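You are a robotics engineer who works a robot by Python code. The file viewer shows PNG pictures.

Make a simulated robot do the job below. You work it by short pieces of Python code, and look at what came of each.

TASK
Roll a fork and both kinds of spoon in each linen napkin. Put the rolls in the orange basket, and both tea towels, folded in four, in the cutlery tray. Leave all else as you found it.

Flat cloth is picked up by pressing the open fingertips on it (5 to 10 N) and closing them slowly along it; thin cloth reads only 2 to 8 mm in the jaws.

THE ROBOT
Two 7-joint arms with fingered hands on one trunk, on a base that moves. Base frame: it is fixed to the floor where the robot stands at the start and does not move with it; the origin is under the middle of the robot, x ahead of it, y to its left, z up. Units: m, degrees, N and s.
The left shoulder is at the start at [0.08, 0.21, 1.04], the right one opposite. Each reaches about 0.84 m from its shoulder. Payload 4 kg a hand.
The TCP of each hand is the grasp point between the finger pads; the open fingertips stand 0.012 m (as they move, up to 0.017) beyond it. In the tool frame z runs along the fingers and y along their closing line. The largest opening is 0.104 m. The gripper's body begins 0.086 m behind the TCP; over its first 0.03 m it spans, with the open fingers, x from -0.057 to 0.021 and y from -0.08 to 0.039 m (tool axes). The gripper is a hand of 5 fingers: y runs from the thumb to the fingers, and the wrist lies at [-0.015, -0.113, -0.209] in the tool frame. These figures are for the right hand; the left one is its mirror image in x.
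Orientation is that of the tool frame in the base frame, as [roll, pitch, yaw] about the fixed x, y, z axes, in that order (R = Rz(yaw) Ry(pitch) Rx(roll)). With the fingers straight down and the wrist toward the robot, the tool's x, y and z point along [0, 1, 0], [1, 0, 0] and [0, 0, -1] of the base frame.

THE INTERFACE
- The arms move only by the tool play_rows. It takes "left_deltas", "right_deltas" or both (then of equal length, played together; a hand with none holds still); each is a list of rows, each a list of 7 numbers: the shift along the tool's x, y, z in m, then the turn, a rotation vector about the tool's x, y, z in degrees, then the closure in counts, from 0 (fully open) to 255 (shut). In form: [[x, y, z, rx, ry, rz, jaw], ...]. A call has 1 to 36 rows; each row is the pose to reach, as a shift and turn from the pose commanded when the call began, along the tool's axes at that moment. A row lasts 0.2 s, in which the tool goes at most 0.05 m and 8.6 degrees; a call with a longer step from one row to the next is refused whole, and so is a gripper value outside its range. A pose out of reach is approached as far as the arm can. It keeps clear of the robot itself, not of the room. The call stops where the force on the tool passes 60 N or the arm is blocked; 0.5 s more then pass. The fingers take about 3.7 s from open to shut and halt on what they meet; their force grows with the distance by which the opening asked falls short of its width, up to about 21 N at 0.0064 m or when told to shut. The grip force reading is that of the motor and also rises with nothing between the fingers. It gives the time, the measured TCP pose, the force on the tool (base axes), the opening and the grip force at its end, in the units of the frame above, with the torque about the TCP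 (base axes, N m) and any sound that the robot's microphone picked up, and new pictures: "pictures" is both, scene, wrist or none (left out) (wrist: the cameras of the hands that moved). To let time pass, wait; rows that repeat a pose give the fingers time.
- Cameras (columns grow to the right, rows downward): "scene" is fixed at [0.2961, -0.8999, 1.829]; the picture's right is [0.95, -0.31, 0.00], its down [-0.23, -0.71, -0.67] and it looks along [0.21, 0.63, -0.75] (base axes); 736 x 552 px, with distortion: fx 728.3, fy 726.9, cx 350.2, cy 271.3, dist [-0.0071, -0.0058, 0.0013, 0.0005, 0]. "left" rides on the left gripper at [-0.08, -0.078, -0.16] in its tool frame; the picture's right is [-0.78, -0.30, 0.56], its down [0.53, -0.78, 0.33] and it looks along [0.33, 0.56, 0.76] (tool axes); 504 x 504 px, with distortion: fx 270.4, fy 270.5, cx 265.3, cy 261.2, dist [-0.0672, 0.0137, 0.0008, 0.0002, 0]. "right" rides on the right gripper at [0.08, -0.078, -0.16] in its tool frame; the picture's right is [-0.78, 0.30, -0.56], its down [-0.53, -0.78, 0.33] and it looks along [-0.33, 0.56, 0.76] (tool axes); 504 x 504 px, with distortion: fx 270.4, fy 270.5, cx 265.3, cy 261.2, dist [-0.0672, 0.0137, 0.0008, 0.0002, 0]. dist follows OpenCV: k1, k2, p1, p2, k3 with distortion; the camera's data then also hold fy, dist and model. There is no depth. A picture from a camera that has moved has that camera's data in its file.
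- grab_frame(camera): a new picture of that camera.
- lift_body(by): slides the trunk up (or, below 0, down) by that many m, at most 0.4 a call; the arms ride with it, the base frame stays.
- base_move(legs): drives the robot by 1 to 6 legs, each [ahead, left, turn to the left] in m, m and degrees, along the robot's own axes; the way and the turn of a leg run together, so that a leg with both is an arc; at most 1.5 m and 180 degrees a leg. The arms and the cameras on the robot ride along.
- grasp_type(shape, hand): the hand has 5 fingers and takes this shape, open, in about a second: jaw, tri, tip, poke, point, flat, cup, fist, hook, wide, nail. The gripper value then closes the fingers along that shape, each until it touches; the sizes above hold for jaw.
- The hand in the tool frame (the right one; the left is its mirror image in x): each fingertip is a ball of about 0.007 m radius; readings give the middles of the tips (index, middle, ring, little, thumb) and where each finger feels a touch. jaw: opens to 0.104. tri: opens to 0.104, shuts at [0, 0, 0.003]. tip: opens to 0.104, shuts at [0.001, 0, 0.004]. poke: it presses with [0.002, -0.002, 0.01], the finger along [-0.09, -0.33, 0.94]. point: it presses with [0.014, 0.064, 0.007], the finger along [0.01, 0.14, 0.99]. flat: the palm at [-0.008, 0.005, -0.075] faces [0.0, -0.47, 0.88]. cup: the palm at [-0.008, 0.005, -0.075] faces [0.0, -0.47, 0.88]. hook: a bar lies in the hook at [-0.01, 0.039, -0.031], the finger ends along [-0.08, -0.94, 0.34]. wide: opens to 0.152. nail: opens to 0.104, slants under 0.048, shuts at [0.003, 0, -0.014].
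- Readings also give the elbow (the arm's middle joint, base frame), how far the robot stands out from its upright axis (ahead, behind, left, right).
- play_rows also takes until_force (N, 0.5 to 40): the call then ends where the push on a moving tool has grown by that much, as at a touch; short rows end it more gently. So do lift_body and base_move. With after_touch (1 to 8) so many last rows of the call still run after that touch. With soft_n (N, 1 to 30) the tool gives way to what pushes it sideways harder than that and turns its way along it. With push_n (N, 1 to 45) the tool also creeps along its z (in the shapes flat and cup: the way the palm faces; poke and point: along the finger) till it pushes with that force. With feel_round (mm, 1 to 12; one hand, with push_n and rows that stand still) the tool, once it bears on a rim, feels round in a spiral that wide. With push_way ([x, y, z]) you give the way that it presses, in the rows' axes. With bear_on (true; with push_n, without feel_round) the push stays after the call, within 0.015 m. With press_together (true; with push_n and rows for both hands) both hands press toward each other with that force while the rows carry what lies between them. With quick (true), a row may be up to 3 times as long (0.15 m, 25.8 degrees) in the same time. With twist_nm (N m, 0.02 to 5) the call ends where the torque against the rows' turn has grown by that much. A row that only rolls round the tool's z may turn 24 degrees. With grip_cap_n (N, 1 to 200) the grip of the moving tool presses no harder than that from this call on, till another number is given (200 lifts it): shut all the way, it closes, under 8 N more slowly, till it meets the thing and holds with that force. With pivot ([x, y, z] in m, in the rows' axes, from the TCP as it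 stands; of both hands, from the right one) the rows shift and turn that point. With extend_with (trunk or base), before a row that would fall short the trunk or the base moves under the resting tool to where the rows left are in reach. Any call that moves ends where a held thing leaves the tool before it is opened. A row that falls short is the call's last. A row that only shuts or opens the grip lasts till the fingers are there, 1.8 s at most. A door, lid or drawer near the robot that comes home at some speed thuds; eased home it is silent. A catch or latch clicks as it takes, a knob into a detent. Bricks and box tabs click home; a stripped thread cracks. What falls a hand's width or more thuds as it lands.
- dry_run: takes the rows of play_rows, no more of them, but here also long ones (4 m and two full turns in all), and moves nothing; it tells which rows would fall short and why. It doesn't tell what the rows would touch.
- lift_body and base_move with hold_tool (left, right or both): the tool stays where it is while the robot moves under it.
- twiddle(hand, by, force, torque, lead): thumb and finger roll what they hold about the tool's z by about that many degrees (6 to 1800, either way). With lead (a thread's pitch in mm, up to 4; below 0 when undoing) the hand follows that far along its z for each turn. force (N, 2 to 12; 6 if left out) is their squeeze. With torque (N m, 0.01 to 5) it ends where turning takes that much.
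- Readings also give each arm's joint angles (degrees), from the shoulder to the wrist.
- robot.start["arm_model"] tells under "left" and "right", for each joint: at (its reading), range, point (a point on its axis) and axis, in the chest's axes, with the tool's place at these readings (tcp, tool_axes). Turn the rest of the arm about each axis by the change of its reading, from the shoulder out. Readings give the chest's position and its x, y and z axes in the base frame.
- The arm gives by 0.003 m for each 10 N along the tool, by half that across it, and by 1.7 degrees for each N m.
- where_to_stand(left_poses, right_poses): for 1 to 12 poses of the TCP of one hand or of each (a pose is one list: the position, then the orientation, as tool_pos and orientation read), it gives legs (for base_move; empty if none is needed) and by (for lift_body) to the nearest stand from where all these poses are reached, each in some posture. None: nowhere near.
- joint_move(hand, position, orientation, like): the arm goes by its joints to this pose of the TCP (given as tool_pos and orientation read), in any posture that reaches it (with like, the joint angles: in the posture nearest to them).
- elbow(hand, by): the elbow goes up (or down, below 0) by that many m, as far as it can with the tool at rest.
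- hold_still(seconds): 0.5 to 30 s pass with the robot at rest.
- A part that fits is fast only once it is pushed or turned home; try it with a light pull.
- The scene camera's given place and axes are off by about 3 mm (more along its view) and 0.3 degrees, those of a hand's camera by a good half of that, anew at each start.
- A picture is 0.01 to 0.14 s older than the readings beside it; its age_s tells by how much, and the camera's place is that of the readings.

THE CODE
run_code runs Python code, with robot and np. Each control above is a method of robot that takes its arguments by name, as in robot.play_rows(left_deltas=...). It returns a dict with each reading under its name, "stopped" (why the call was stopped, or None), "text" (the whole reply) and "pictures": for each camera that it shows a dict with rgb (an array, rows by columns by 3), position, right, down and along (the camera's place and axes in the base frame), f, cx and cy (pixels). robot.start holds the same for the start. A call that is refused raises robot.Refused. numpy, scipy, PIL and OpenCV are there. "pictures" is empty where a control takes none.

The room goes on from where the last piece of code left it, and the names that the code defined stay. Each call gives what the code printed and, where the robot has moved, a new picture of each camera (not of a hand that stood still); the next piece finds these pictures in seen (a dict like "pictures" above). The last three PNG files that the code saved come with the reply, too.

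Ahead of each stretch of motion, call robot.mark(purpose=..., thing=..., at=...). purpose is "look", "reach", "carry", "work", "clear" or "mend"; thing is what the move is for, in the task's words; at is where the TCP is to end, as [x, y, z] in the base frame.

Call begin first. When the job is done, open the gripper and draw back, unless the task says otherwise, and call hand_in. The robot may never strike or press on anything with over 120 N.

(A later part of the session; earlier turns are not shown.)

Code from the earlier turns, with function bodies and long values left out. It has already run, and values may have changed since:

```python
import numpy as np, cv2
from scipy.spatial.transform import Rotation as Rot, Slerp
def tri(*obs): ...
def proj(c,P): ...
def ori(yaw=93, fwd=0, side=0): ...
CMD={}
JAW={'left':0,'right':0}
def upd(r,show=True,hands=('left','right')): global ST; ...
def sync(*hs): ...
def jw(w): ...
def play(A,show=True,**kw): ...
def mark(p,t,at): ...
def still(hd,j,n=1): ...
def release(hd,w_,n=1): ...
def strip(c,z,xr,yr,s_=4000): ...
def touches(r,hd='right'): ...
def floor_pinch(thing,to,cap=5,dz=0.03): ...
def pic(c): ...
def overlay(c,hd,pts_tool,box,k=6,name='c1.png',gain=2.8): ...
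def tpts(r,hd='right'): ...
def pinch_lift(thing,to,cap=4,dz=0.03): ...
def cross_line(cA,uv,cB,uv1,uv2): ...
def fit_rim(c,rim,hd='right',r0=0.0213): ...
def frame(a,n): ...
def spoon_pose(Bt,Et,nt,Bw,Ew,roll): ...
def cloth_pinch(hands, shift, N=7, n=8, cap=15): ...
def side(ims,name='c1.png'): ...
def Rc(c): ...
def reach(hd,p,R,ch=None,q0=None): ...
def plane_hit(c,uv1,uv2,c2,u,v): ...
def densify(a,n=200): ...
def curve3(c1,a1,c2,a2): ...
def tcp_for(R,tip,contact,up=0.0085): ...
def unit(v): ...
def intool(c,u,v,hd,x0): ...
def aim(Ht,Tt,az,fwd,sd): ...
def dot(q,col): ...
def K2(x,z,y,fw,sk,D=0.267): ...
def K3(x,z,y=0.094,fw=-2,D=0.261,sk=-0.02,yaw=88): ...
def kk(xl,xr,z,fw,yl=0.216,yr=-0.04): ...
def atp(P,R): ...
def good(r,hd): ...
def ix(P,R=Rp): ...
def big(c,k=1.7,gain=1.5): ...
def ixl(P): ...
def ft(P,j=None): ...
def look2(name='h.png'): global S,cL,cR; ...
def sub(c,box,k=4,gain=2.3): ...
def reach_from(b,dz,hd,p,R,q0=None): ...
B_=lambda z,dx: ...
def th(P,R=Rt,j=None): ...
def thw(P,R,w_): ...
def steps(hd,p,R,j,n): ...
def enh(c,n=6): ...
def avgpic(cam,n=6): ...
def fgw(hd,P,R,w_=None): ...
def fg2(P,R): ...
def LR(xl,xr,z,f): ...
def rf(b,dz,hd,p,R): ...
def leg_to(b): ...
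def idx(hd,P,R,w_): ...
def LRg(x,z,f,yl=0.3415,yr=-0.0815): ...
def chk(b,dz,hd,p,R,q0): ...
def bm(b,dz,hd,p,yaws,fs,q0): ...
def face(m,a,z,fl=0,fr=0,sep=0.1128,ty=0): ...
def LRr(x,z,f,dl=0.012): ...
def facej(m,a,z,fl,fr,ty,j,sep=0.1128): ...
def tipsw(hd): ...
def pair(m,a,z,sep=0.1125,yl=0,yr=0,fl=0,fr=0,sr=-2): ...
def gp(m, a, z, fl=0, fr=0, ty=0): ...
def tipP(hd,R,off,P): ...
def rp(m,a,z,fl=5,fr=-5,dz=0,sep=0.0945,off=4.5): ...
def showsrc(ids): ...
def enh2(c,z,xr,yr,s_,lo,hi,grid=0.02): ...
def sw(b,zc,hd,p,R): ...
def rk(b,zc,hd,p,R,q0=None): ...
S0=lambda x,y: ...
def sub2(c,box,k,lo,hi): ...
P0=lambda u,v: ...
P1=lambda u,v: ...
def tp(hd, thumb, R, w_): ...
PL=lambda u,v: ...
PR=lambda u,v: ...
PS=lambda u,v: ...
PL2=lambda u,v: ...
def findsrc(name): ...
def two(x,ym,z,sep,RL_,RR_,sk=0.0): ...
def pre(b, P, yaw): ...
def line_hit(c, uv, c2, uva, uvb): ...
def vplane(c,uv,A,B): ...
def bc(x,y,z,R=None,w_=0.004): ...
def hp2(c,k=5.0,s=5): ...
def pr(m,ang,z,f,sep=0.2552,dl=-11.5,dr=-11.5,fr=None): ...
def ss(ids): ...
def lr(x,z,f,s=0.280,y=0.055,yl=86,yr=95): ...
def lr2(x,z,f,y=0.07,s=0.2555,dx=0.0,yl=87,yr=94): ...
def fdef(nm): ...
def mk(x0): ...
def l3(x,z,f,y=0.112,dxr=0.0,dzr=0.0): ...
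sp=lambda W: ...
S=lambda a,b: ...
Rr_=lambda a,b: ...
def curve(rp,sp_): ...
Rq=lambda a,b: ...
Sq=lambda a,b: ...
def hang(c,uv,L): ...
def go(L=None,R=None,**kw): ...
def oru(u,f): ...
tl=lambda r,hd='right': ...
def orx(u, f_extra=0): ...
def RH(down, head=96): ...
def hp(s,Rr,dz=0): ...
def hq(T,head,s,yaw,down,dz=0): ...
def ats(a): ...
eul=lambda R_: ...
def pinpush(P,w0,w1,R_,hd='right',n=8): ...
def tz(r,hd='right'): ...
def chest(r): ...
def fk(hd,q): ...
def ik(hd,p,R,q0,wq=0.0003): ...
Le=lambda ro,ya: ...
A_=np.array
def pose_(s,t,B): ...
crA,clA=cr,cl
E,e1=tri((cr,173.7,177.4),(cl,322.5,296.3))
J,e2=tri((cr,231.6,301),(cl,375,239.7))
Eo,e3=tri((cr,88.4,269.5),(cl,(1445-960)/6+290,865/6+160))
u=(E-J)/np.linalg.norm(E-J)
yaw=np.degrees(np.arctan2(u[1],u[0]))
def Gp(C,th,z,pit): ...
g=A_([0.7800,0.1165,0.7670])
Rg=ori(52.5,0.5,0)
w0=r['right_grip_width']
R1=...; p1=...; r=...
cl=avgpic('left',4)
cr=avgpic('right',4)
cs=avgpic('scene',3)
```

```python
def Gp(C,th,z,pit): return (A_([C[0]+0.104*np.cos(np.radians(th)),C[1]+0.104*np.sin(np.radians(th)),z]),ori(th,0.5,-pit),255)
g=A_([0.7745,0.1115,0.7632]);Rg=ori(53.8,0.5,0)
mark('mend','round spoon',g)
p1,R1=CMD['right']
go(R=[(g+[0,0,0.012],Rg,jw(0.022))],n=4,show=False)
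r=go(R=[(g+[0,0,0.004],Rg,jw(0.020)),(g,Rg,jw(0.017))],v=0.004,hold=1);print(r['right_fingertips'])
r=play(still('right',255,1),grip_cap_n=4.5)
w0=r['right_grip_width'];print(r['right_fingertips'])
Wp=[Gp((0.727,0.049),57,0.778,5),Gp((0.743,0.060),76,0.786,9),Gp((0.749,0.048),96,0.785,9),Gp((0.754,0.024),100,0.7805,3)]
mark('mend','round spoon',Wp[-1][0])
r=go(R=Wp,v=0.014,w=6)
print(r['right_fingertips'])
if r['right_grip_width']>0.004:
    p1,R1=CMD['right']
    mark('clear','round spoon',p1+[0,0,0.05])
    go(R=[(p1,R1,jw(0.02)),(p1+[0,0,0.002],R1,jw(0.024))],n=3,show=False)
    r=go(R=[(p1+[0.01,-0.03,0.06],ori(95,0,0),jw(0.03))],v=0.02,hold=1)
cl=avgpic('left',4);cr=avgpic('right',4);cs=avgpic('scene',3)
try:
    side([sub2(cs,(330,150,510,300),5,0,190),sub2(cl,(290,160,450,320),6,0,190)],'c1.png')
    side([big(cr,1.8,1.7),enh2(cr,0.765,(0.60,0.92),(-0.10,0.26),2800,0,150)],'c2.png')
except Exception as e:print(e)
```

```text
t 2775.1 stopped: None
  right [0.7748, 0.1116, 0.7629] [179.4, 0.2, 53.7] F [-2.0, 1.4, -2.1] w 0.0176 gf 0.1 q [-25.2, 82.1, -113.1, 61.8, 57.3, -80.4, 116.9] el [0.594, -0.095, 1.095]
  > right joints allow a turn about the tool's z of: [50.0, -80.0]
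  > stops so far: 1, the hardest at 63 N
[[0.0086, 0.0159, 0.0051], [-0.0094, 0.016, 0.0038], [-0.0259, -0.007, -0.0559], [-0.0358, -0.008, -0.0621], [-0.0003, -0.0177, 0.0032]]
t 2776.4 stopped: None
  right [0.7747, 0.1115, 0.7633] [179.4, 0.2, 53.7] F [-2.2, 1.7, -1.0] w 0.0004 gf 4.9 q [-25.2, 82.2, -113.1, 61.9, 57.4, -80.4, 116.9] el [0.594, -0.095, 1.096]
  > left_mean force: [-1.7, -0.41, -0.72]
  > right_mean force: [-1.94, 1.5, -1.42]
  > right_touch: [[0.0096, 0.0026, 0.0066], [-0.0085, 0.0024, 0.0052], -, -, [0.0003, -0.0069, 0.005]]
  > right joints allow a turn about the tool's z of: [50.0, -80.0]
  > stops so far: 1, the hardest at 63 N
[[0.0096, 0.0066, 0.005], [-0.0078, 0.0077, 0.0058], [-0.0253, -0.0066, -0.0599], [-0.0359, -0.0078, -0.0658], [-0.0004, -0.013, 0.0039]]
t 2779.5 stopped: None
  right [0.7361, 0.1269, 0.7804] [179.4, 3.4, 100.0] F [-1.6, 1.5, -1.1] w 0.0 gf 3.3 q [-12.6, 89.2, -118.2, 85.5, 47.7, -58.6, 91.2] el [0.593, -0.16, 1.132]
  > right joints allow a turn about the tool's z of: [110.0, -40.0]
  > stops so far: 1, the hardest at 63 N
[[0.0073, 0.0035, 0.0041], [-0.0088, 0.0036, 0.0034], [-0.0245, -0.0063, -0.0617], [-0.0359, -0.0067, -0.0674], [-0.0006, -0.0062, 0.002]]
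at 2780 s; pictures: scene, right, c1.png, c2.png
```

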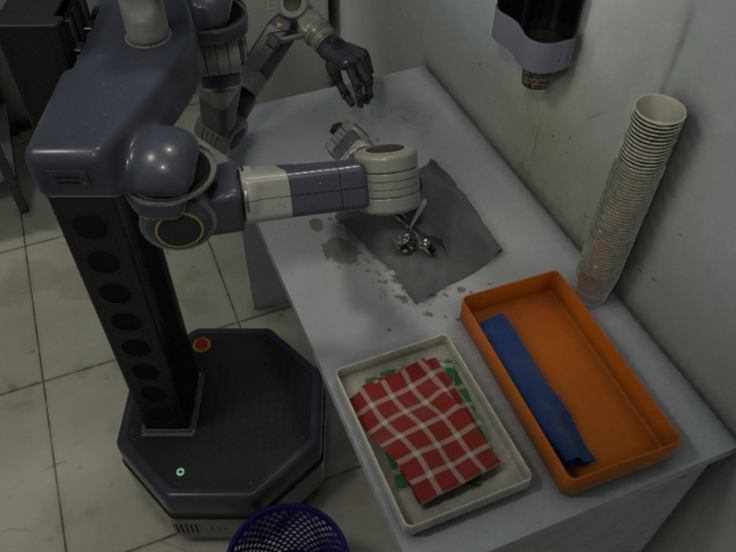

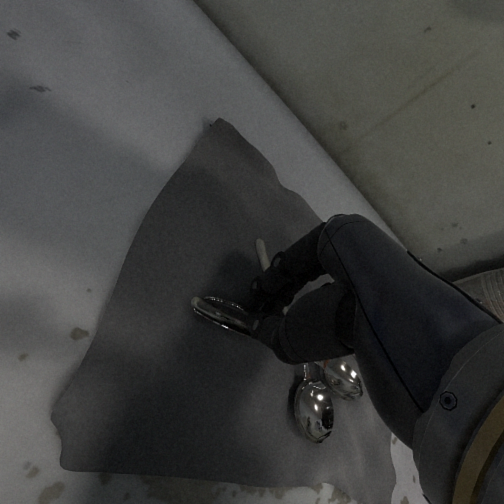

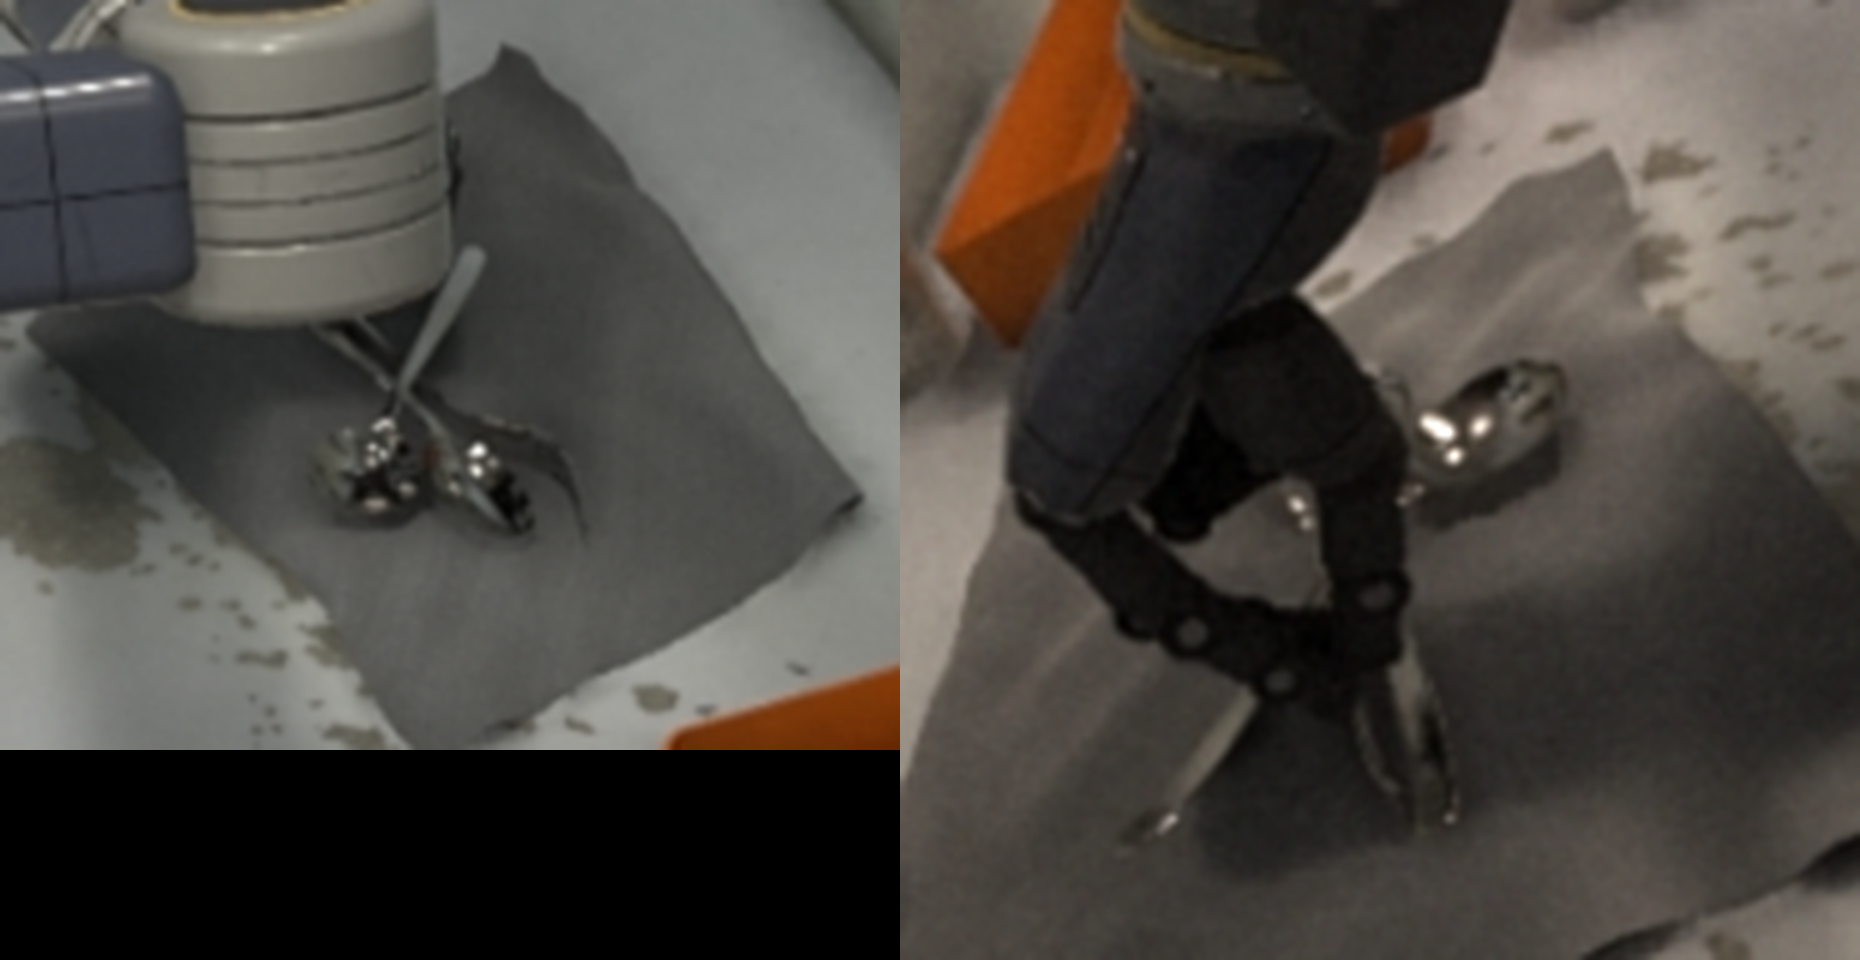

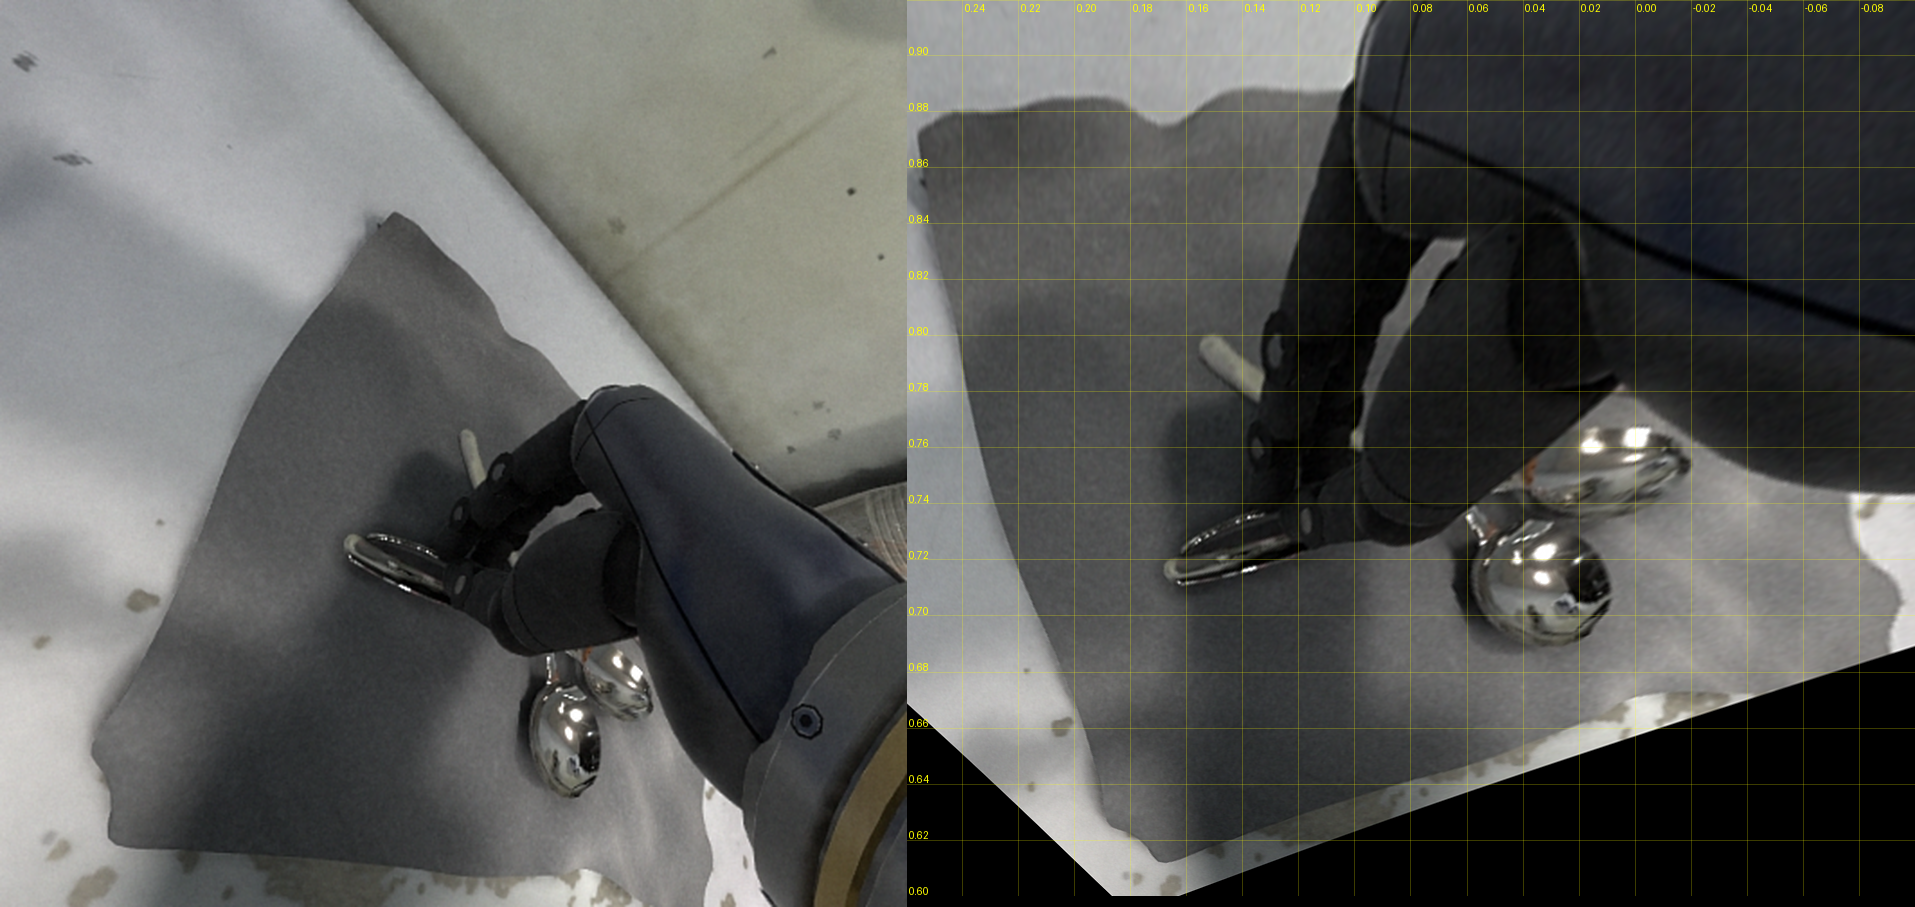

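```python
P=A_([0.712,0.125,0.7585])
def Rf(w_,ya=90): return ori(ya,np.degrees(0.004/(w_+0.014)),0)
mark('mend','round spoon',thw(P,Rf(0.03),0.03)[0])
p1,R1=CMD['right']
go(R=[(p1+[0.004,0,0.008],ori(96,1,0),jw(0.04)),thw(P+[0,0,0.022],Rf(0.083),0.083)],n=9,show=False)
r=go(R=[thw(P+[0,0,0.006],Rf(0.083),0.083),thw(P,Rf(0.083),0.083)],v=0.006,hold=1);print(tipsw('right') if False else r['right_fingertips'])
r=play({'right':[thw(P,Rf(w_),w_) for w_ in np.linspace(0.083,0.029,12)[1:]]+[thw(P,Rf(0.029),0.029)]*2},grip_cap_n=4);print(r['right_fingertips'])
r=go(R=[thw(P+[-0.002,0,0.003],Rf(0.036),0.036),thw(P+[-0.002,-0.005,0.03],Rf(0.036),0.036),(A_([0.69,0.05,0.815]),ori(80,6,0),jw(0.01))],v=0.02,hold=1)
cl=avgpic('left',4);cr=avgpic('right',4);cs=avgpic('scene',3)
def look(z=0.76,xr=(0.60,0.92),yr=(-0.10,0.26)):
    try:
        side([sub2(cs,(330,150,510,300),5,0,190),sub2(cl,(290,160,450,320),6,0,190)],'c1.png')
        side([big(cr,1.8,1.7),enh2(cr,z,xr,yr,2800,0,150)],'c2.png')
    except Exception as e:print(e)
look()
```

```text
t 2783.3 stopped: None
  right [0.7611, 0.1249, 0.7633] [177.5, 0.1, 90.1] F [-1.8, 2.2, 1.1] w 0.0854 gf 0.1 q [-14.0, 84.5, -117.5, 79.1, 44.1, -60.4, 99.1] el [0.593, -0.153, 1.109]
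  > right joints allow a turn about the tool's z of: [100.0, -50.0]
  > stops so far: 1, the hardest at 63 N
[[0.0087, 0.0483, 0.0043], [-0.0073, 0.0485, 0.0035], [-0.0249, -0.007, -0.0556], [-0.0363, -0.0075, -0.0622], [0.0005, -0.0495, 0.0031]]
t 2786.3 stopped: None
  right [0.7325, 0.1254, 0.7644] [174.7, 0.1, 90.1] F [-2.1, 1.9, 1.5] w 0.0288 gf 0.0 q [-14.0, 84.4, -119.2, 86.2, 38.0, -65.2, 107.2] el [0.593, -0.153, 1.109]
  > left_mean force: [-1.3, 0.35, -1.46]
  > right_mean force: [-1.97, 1.86, 1.83]
  > right joints allow a turn about the tool's z of: [120.0, -60.0]
  > stops so far: 1, the hardest at 63 N
[[0.0087, 0.0211, 0.004], [-0.0088, 0.022, 0.0035], [-0.0249, -0.007, -0.0556], [-0.0363, -0.0075, -0.0622], [0.0008, -0.0222, 0.0027]]
t 2788.8 stopped: None
  right [0.69, 0.0504, 0.815] [173.9, 0.1, 80.2] F [-0.9, 1.8, -1.3] w 0.0123 gf 0.1 q [-3.2, 91.7, -118.0, 105.8, 40.3, -77.8, 117.1] el [0.581, -0.208, 1.147]
  > right joints allow a turn about the tool's z of: [90.0, -70.0]
  > stops so far: 1, the hardest at 63 N
at 2789 s; pictures: scene, right, c1.png, c2.png
```

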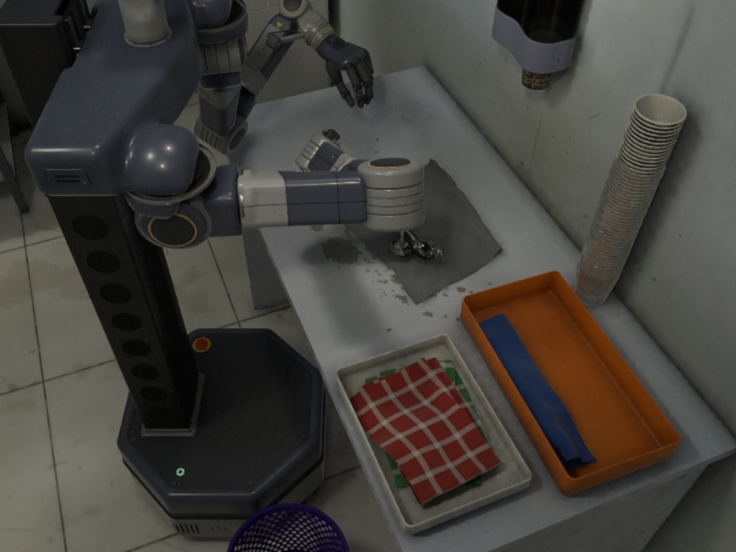

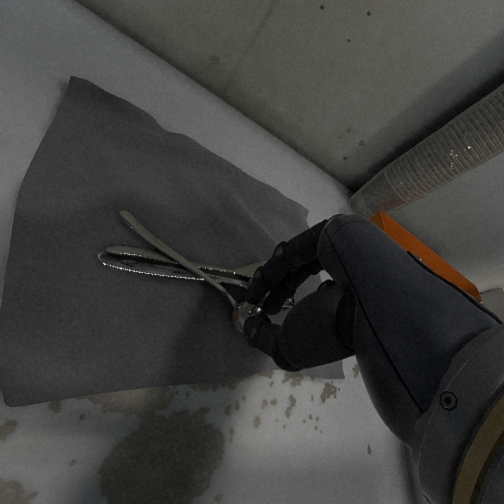

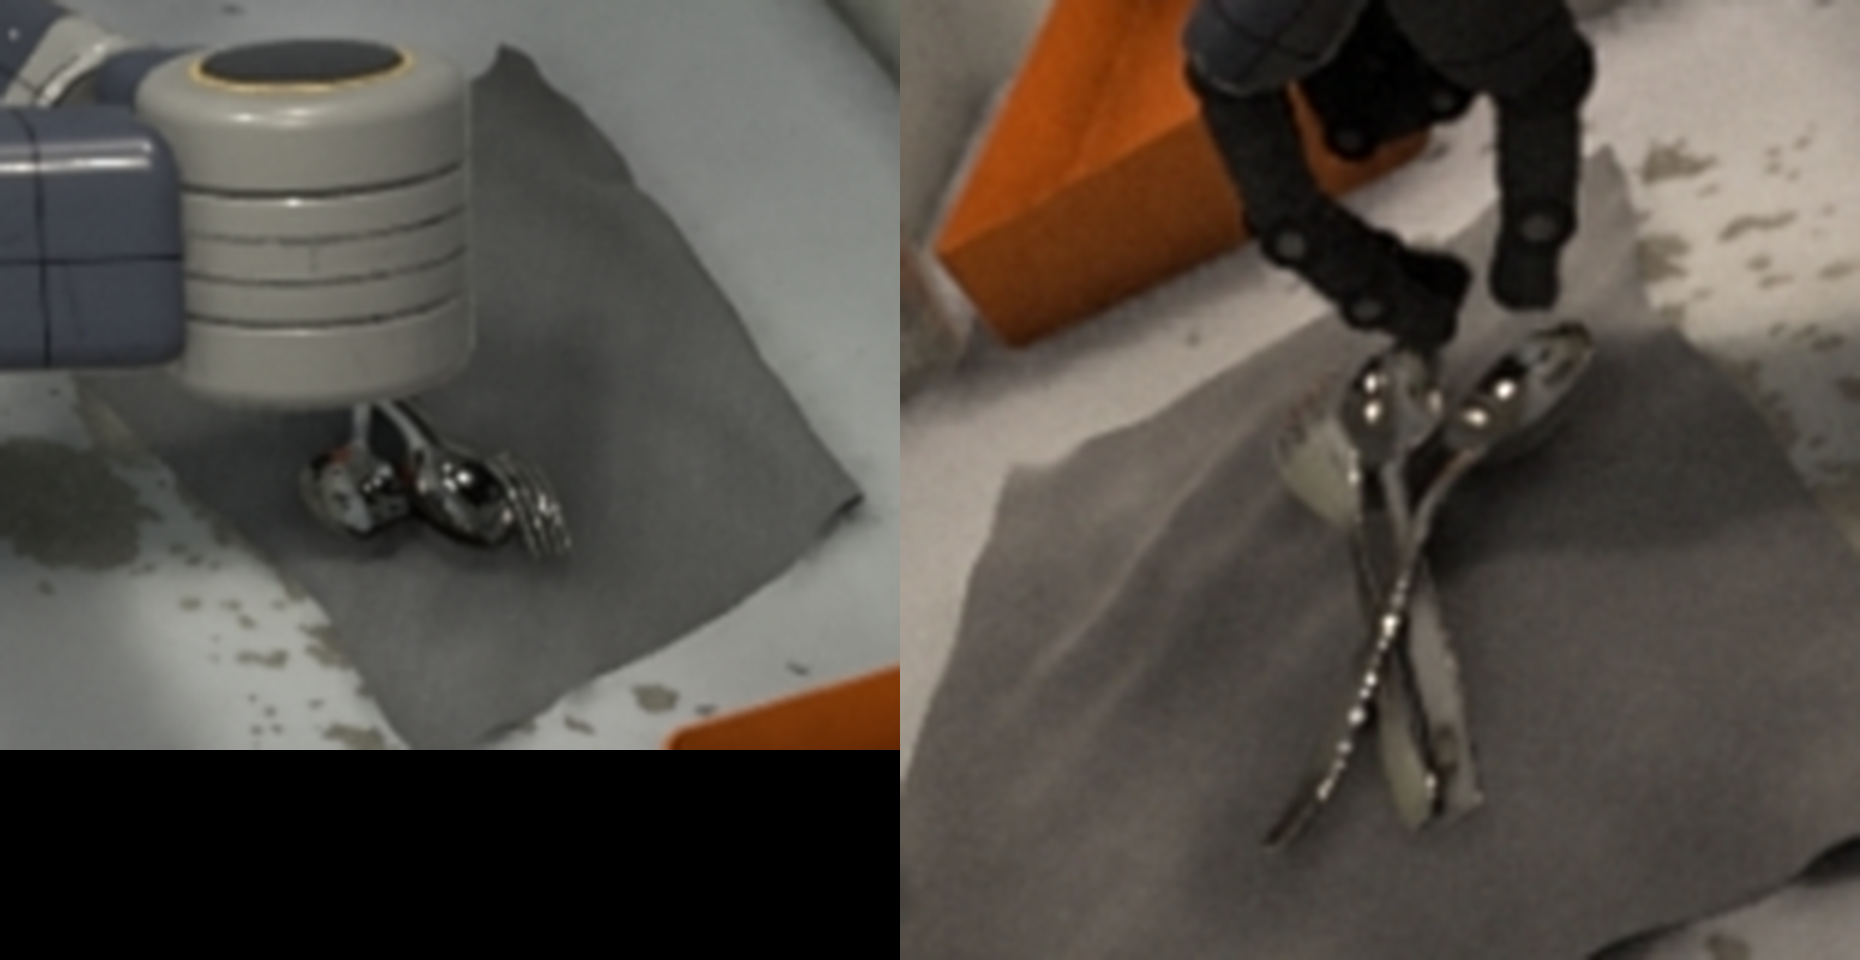

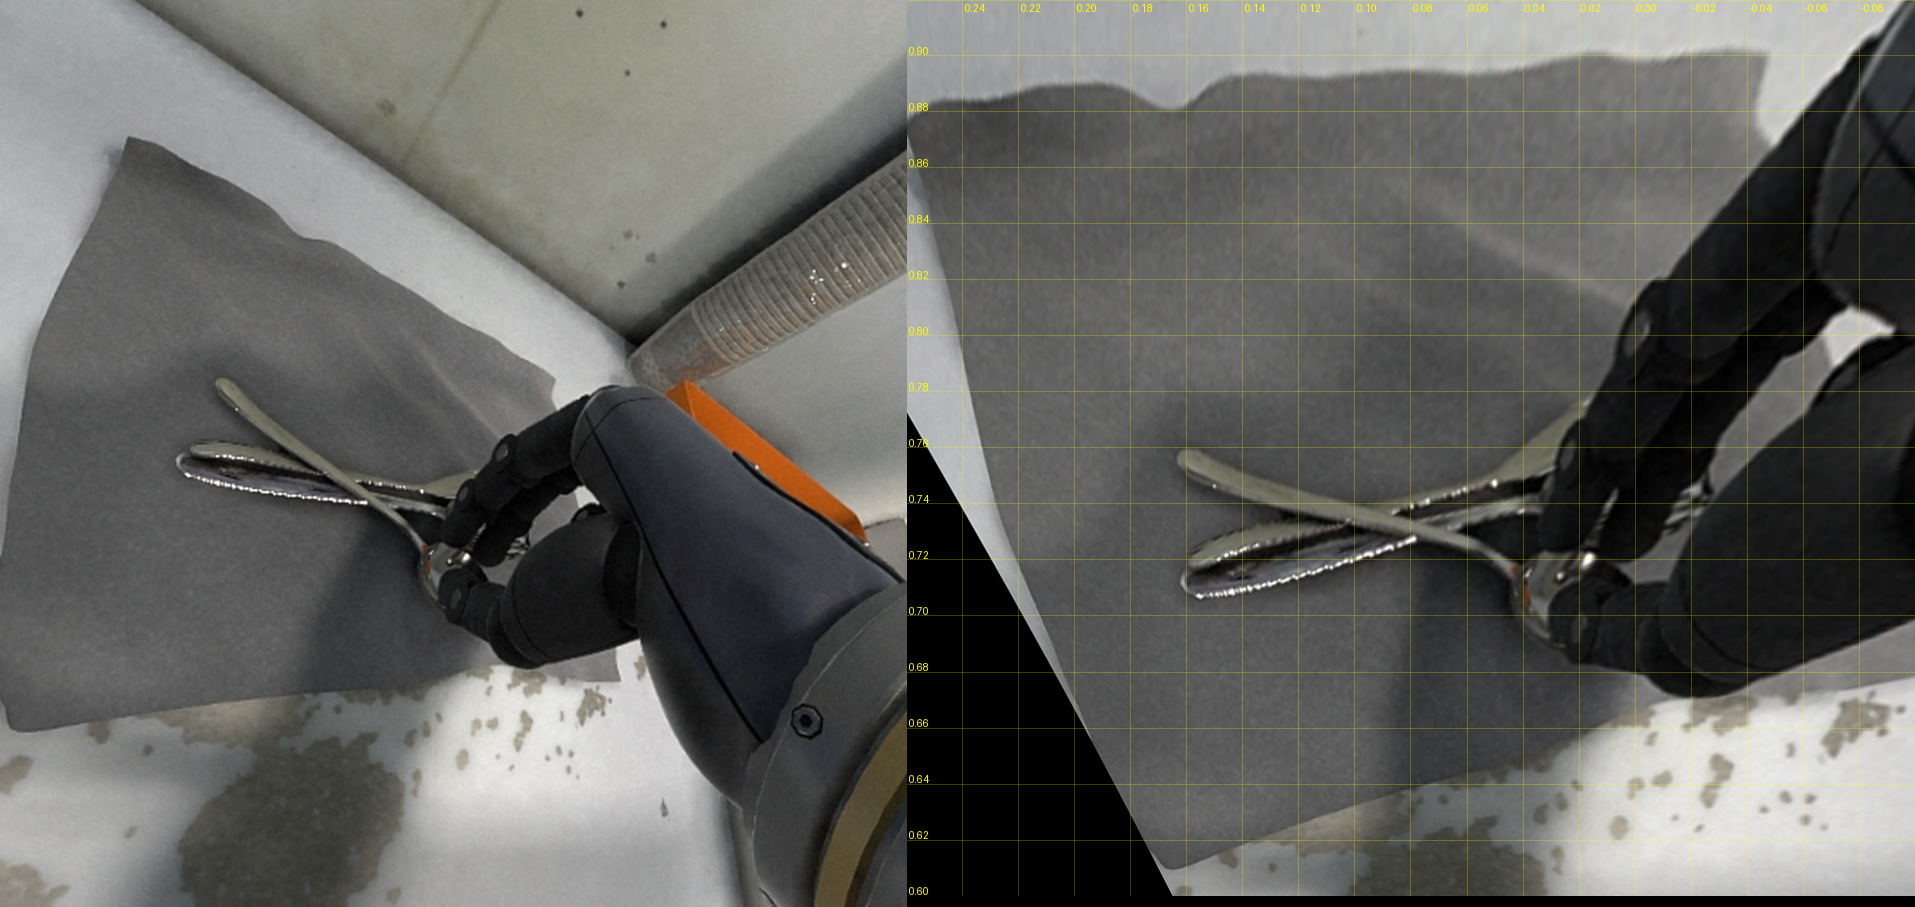

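```python
P=A_([0.656,0.055,0.7570])
def Rf(w_,ya=90,dz=0.006): return ori(ya,np.degrees(np.arctan(dz/(w_+0.014))),0)
ws=np.linspace(0.004,0.064,15);ys=np.interp(ws,[0.004,0.018,0.064],[52,53,69])
W0=[thw(P+[0,0,0.03],Rf(0.004,58),0.004),thw(P+[0,0,0.008],Rf(0.004,52),0.004),thw(P,Rf(0.004,52),0.004)]
d_=go(R=W0,v=0.012,dry=True)
if 'every row is in reach' in d_['text']:
    mark('mend','round spoon',thw(P,Rf(0.064,69),0.064)[0])
    r=go(R=W0,v=0.012,hold=2)
    if not r['stopped']:
        r=play({'right':[thw(P,Rf(w_,y_),w_) for w_,y_ in zip(ws[1:],ys[1:])]+[thw(P,Rf(0.064,69),0.064)]*2});print(r['right_fingertips'])
        cl=avgpic('left',2);clB=cl
        r=go(R=[thw(P+[-0.002,0,0.002],Rf(0.05,69),0.05),thw(P+[-0.004,0,0.03],Rf(0.045,69),0.045),(A_([0.715,-0.03,0.835]),ori(92,0,0),jw(0.07))],v=0.02,hold=1)
cl=avgpic('left',4);cr=avgpic('right',4);cs=avgpic('scene',3);look()
```

```text
9 rows; every row is in reach
right fingertips at the last pose, as now bent (base frame): [[0.677, 0.051, 0.763], [0.666, 0.036, 0.763], [0.627, 0.046, 0.813], [0.618, 0.039, 0.819], [0.655, 0.057, 0.757]]
t 2791.5 stopped: None
  right [0.6624, 0.0512, 0.7644] [161.5, -0.2, 51.9] F [-2.2, 1.9, 5.7] w 0.0051 gf 0.0 q [-21.7, 75.1, -118.9, 90.3, 39.2, -107.2, 143.8] el [0.589, -0.113, 1.062]
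  > left_mean force: [-0.29, 0.19, -0.72]
  > right_mean force: [-2.47, 1.84, 5.52]
  > right_touch: [-, -, -, -, [0.004, -0.0112, 0.0121]]
  > right joints allow a turn about the tool's z of: [40.0, -110.0]
  > stops so far: 1, the hardest at 63 N
t 2795.2 stopped: None
  right [0.6923, 0.0427, 0.7649] [175.6, -0.1, 68.9] F [-3.4, 0.8, 4.4] w 0.0642 gf 0.2 q [-6.2, 83.1, -119.3, 97.4, 39.5, -82.0, 123.8] el [0.585, -0.193, 1.102]
  > left_mean force: [-0.89, 0.04, -0.64]
  > right_mean force: [-2.84, 1.01, 4.8]
  > right joints allow a turn about the tool's z of: [90.0, -360.0]
  > stops so far: 1, the hardest at 63 N
[[0.0091, 0.038, 0.0039], [-0.0083, 0.0392, 0.004], [-0.0252, -0.0074, -0.0551], [-0.0363, -0.0082, -0.0626], [0.0, -0.0422, 0.0033]]
t 2797.7 stopped: None
  right [0.715, -0.03, 0.8356] [180.0, 0.0, 92.2] F [-1.7, 1.8, -1.5] w 0.0675 gf 0.0 q [18.1, 99.7, -116.9, 107.6, 48.3, -53.7, 90.5] el [0.522, -0.302, 1.189]
  > right joints allow a turn about the tool's z of: [120.0, -30.0]
  > stops so far: 1, the hardest at 63 N
at 2798 s; pictures: scene, right, c1.png, c2.png
```

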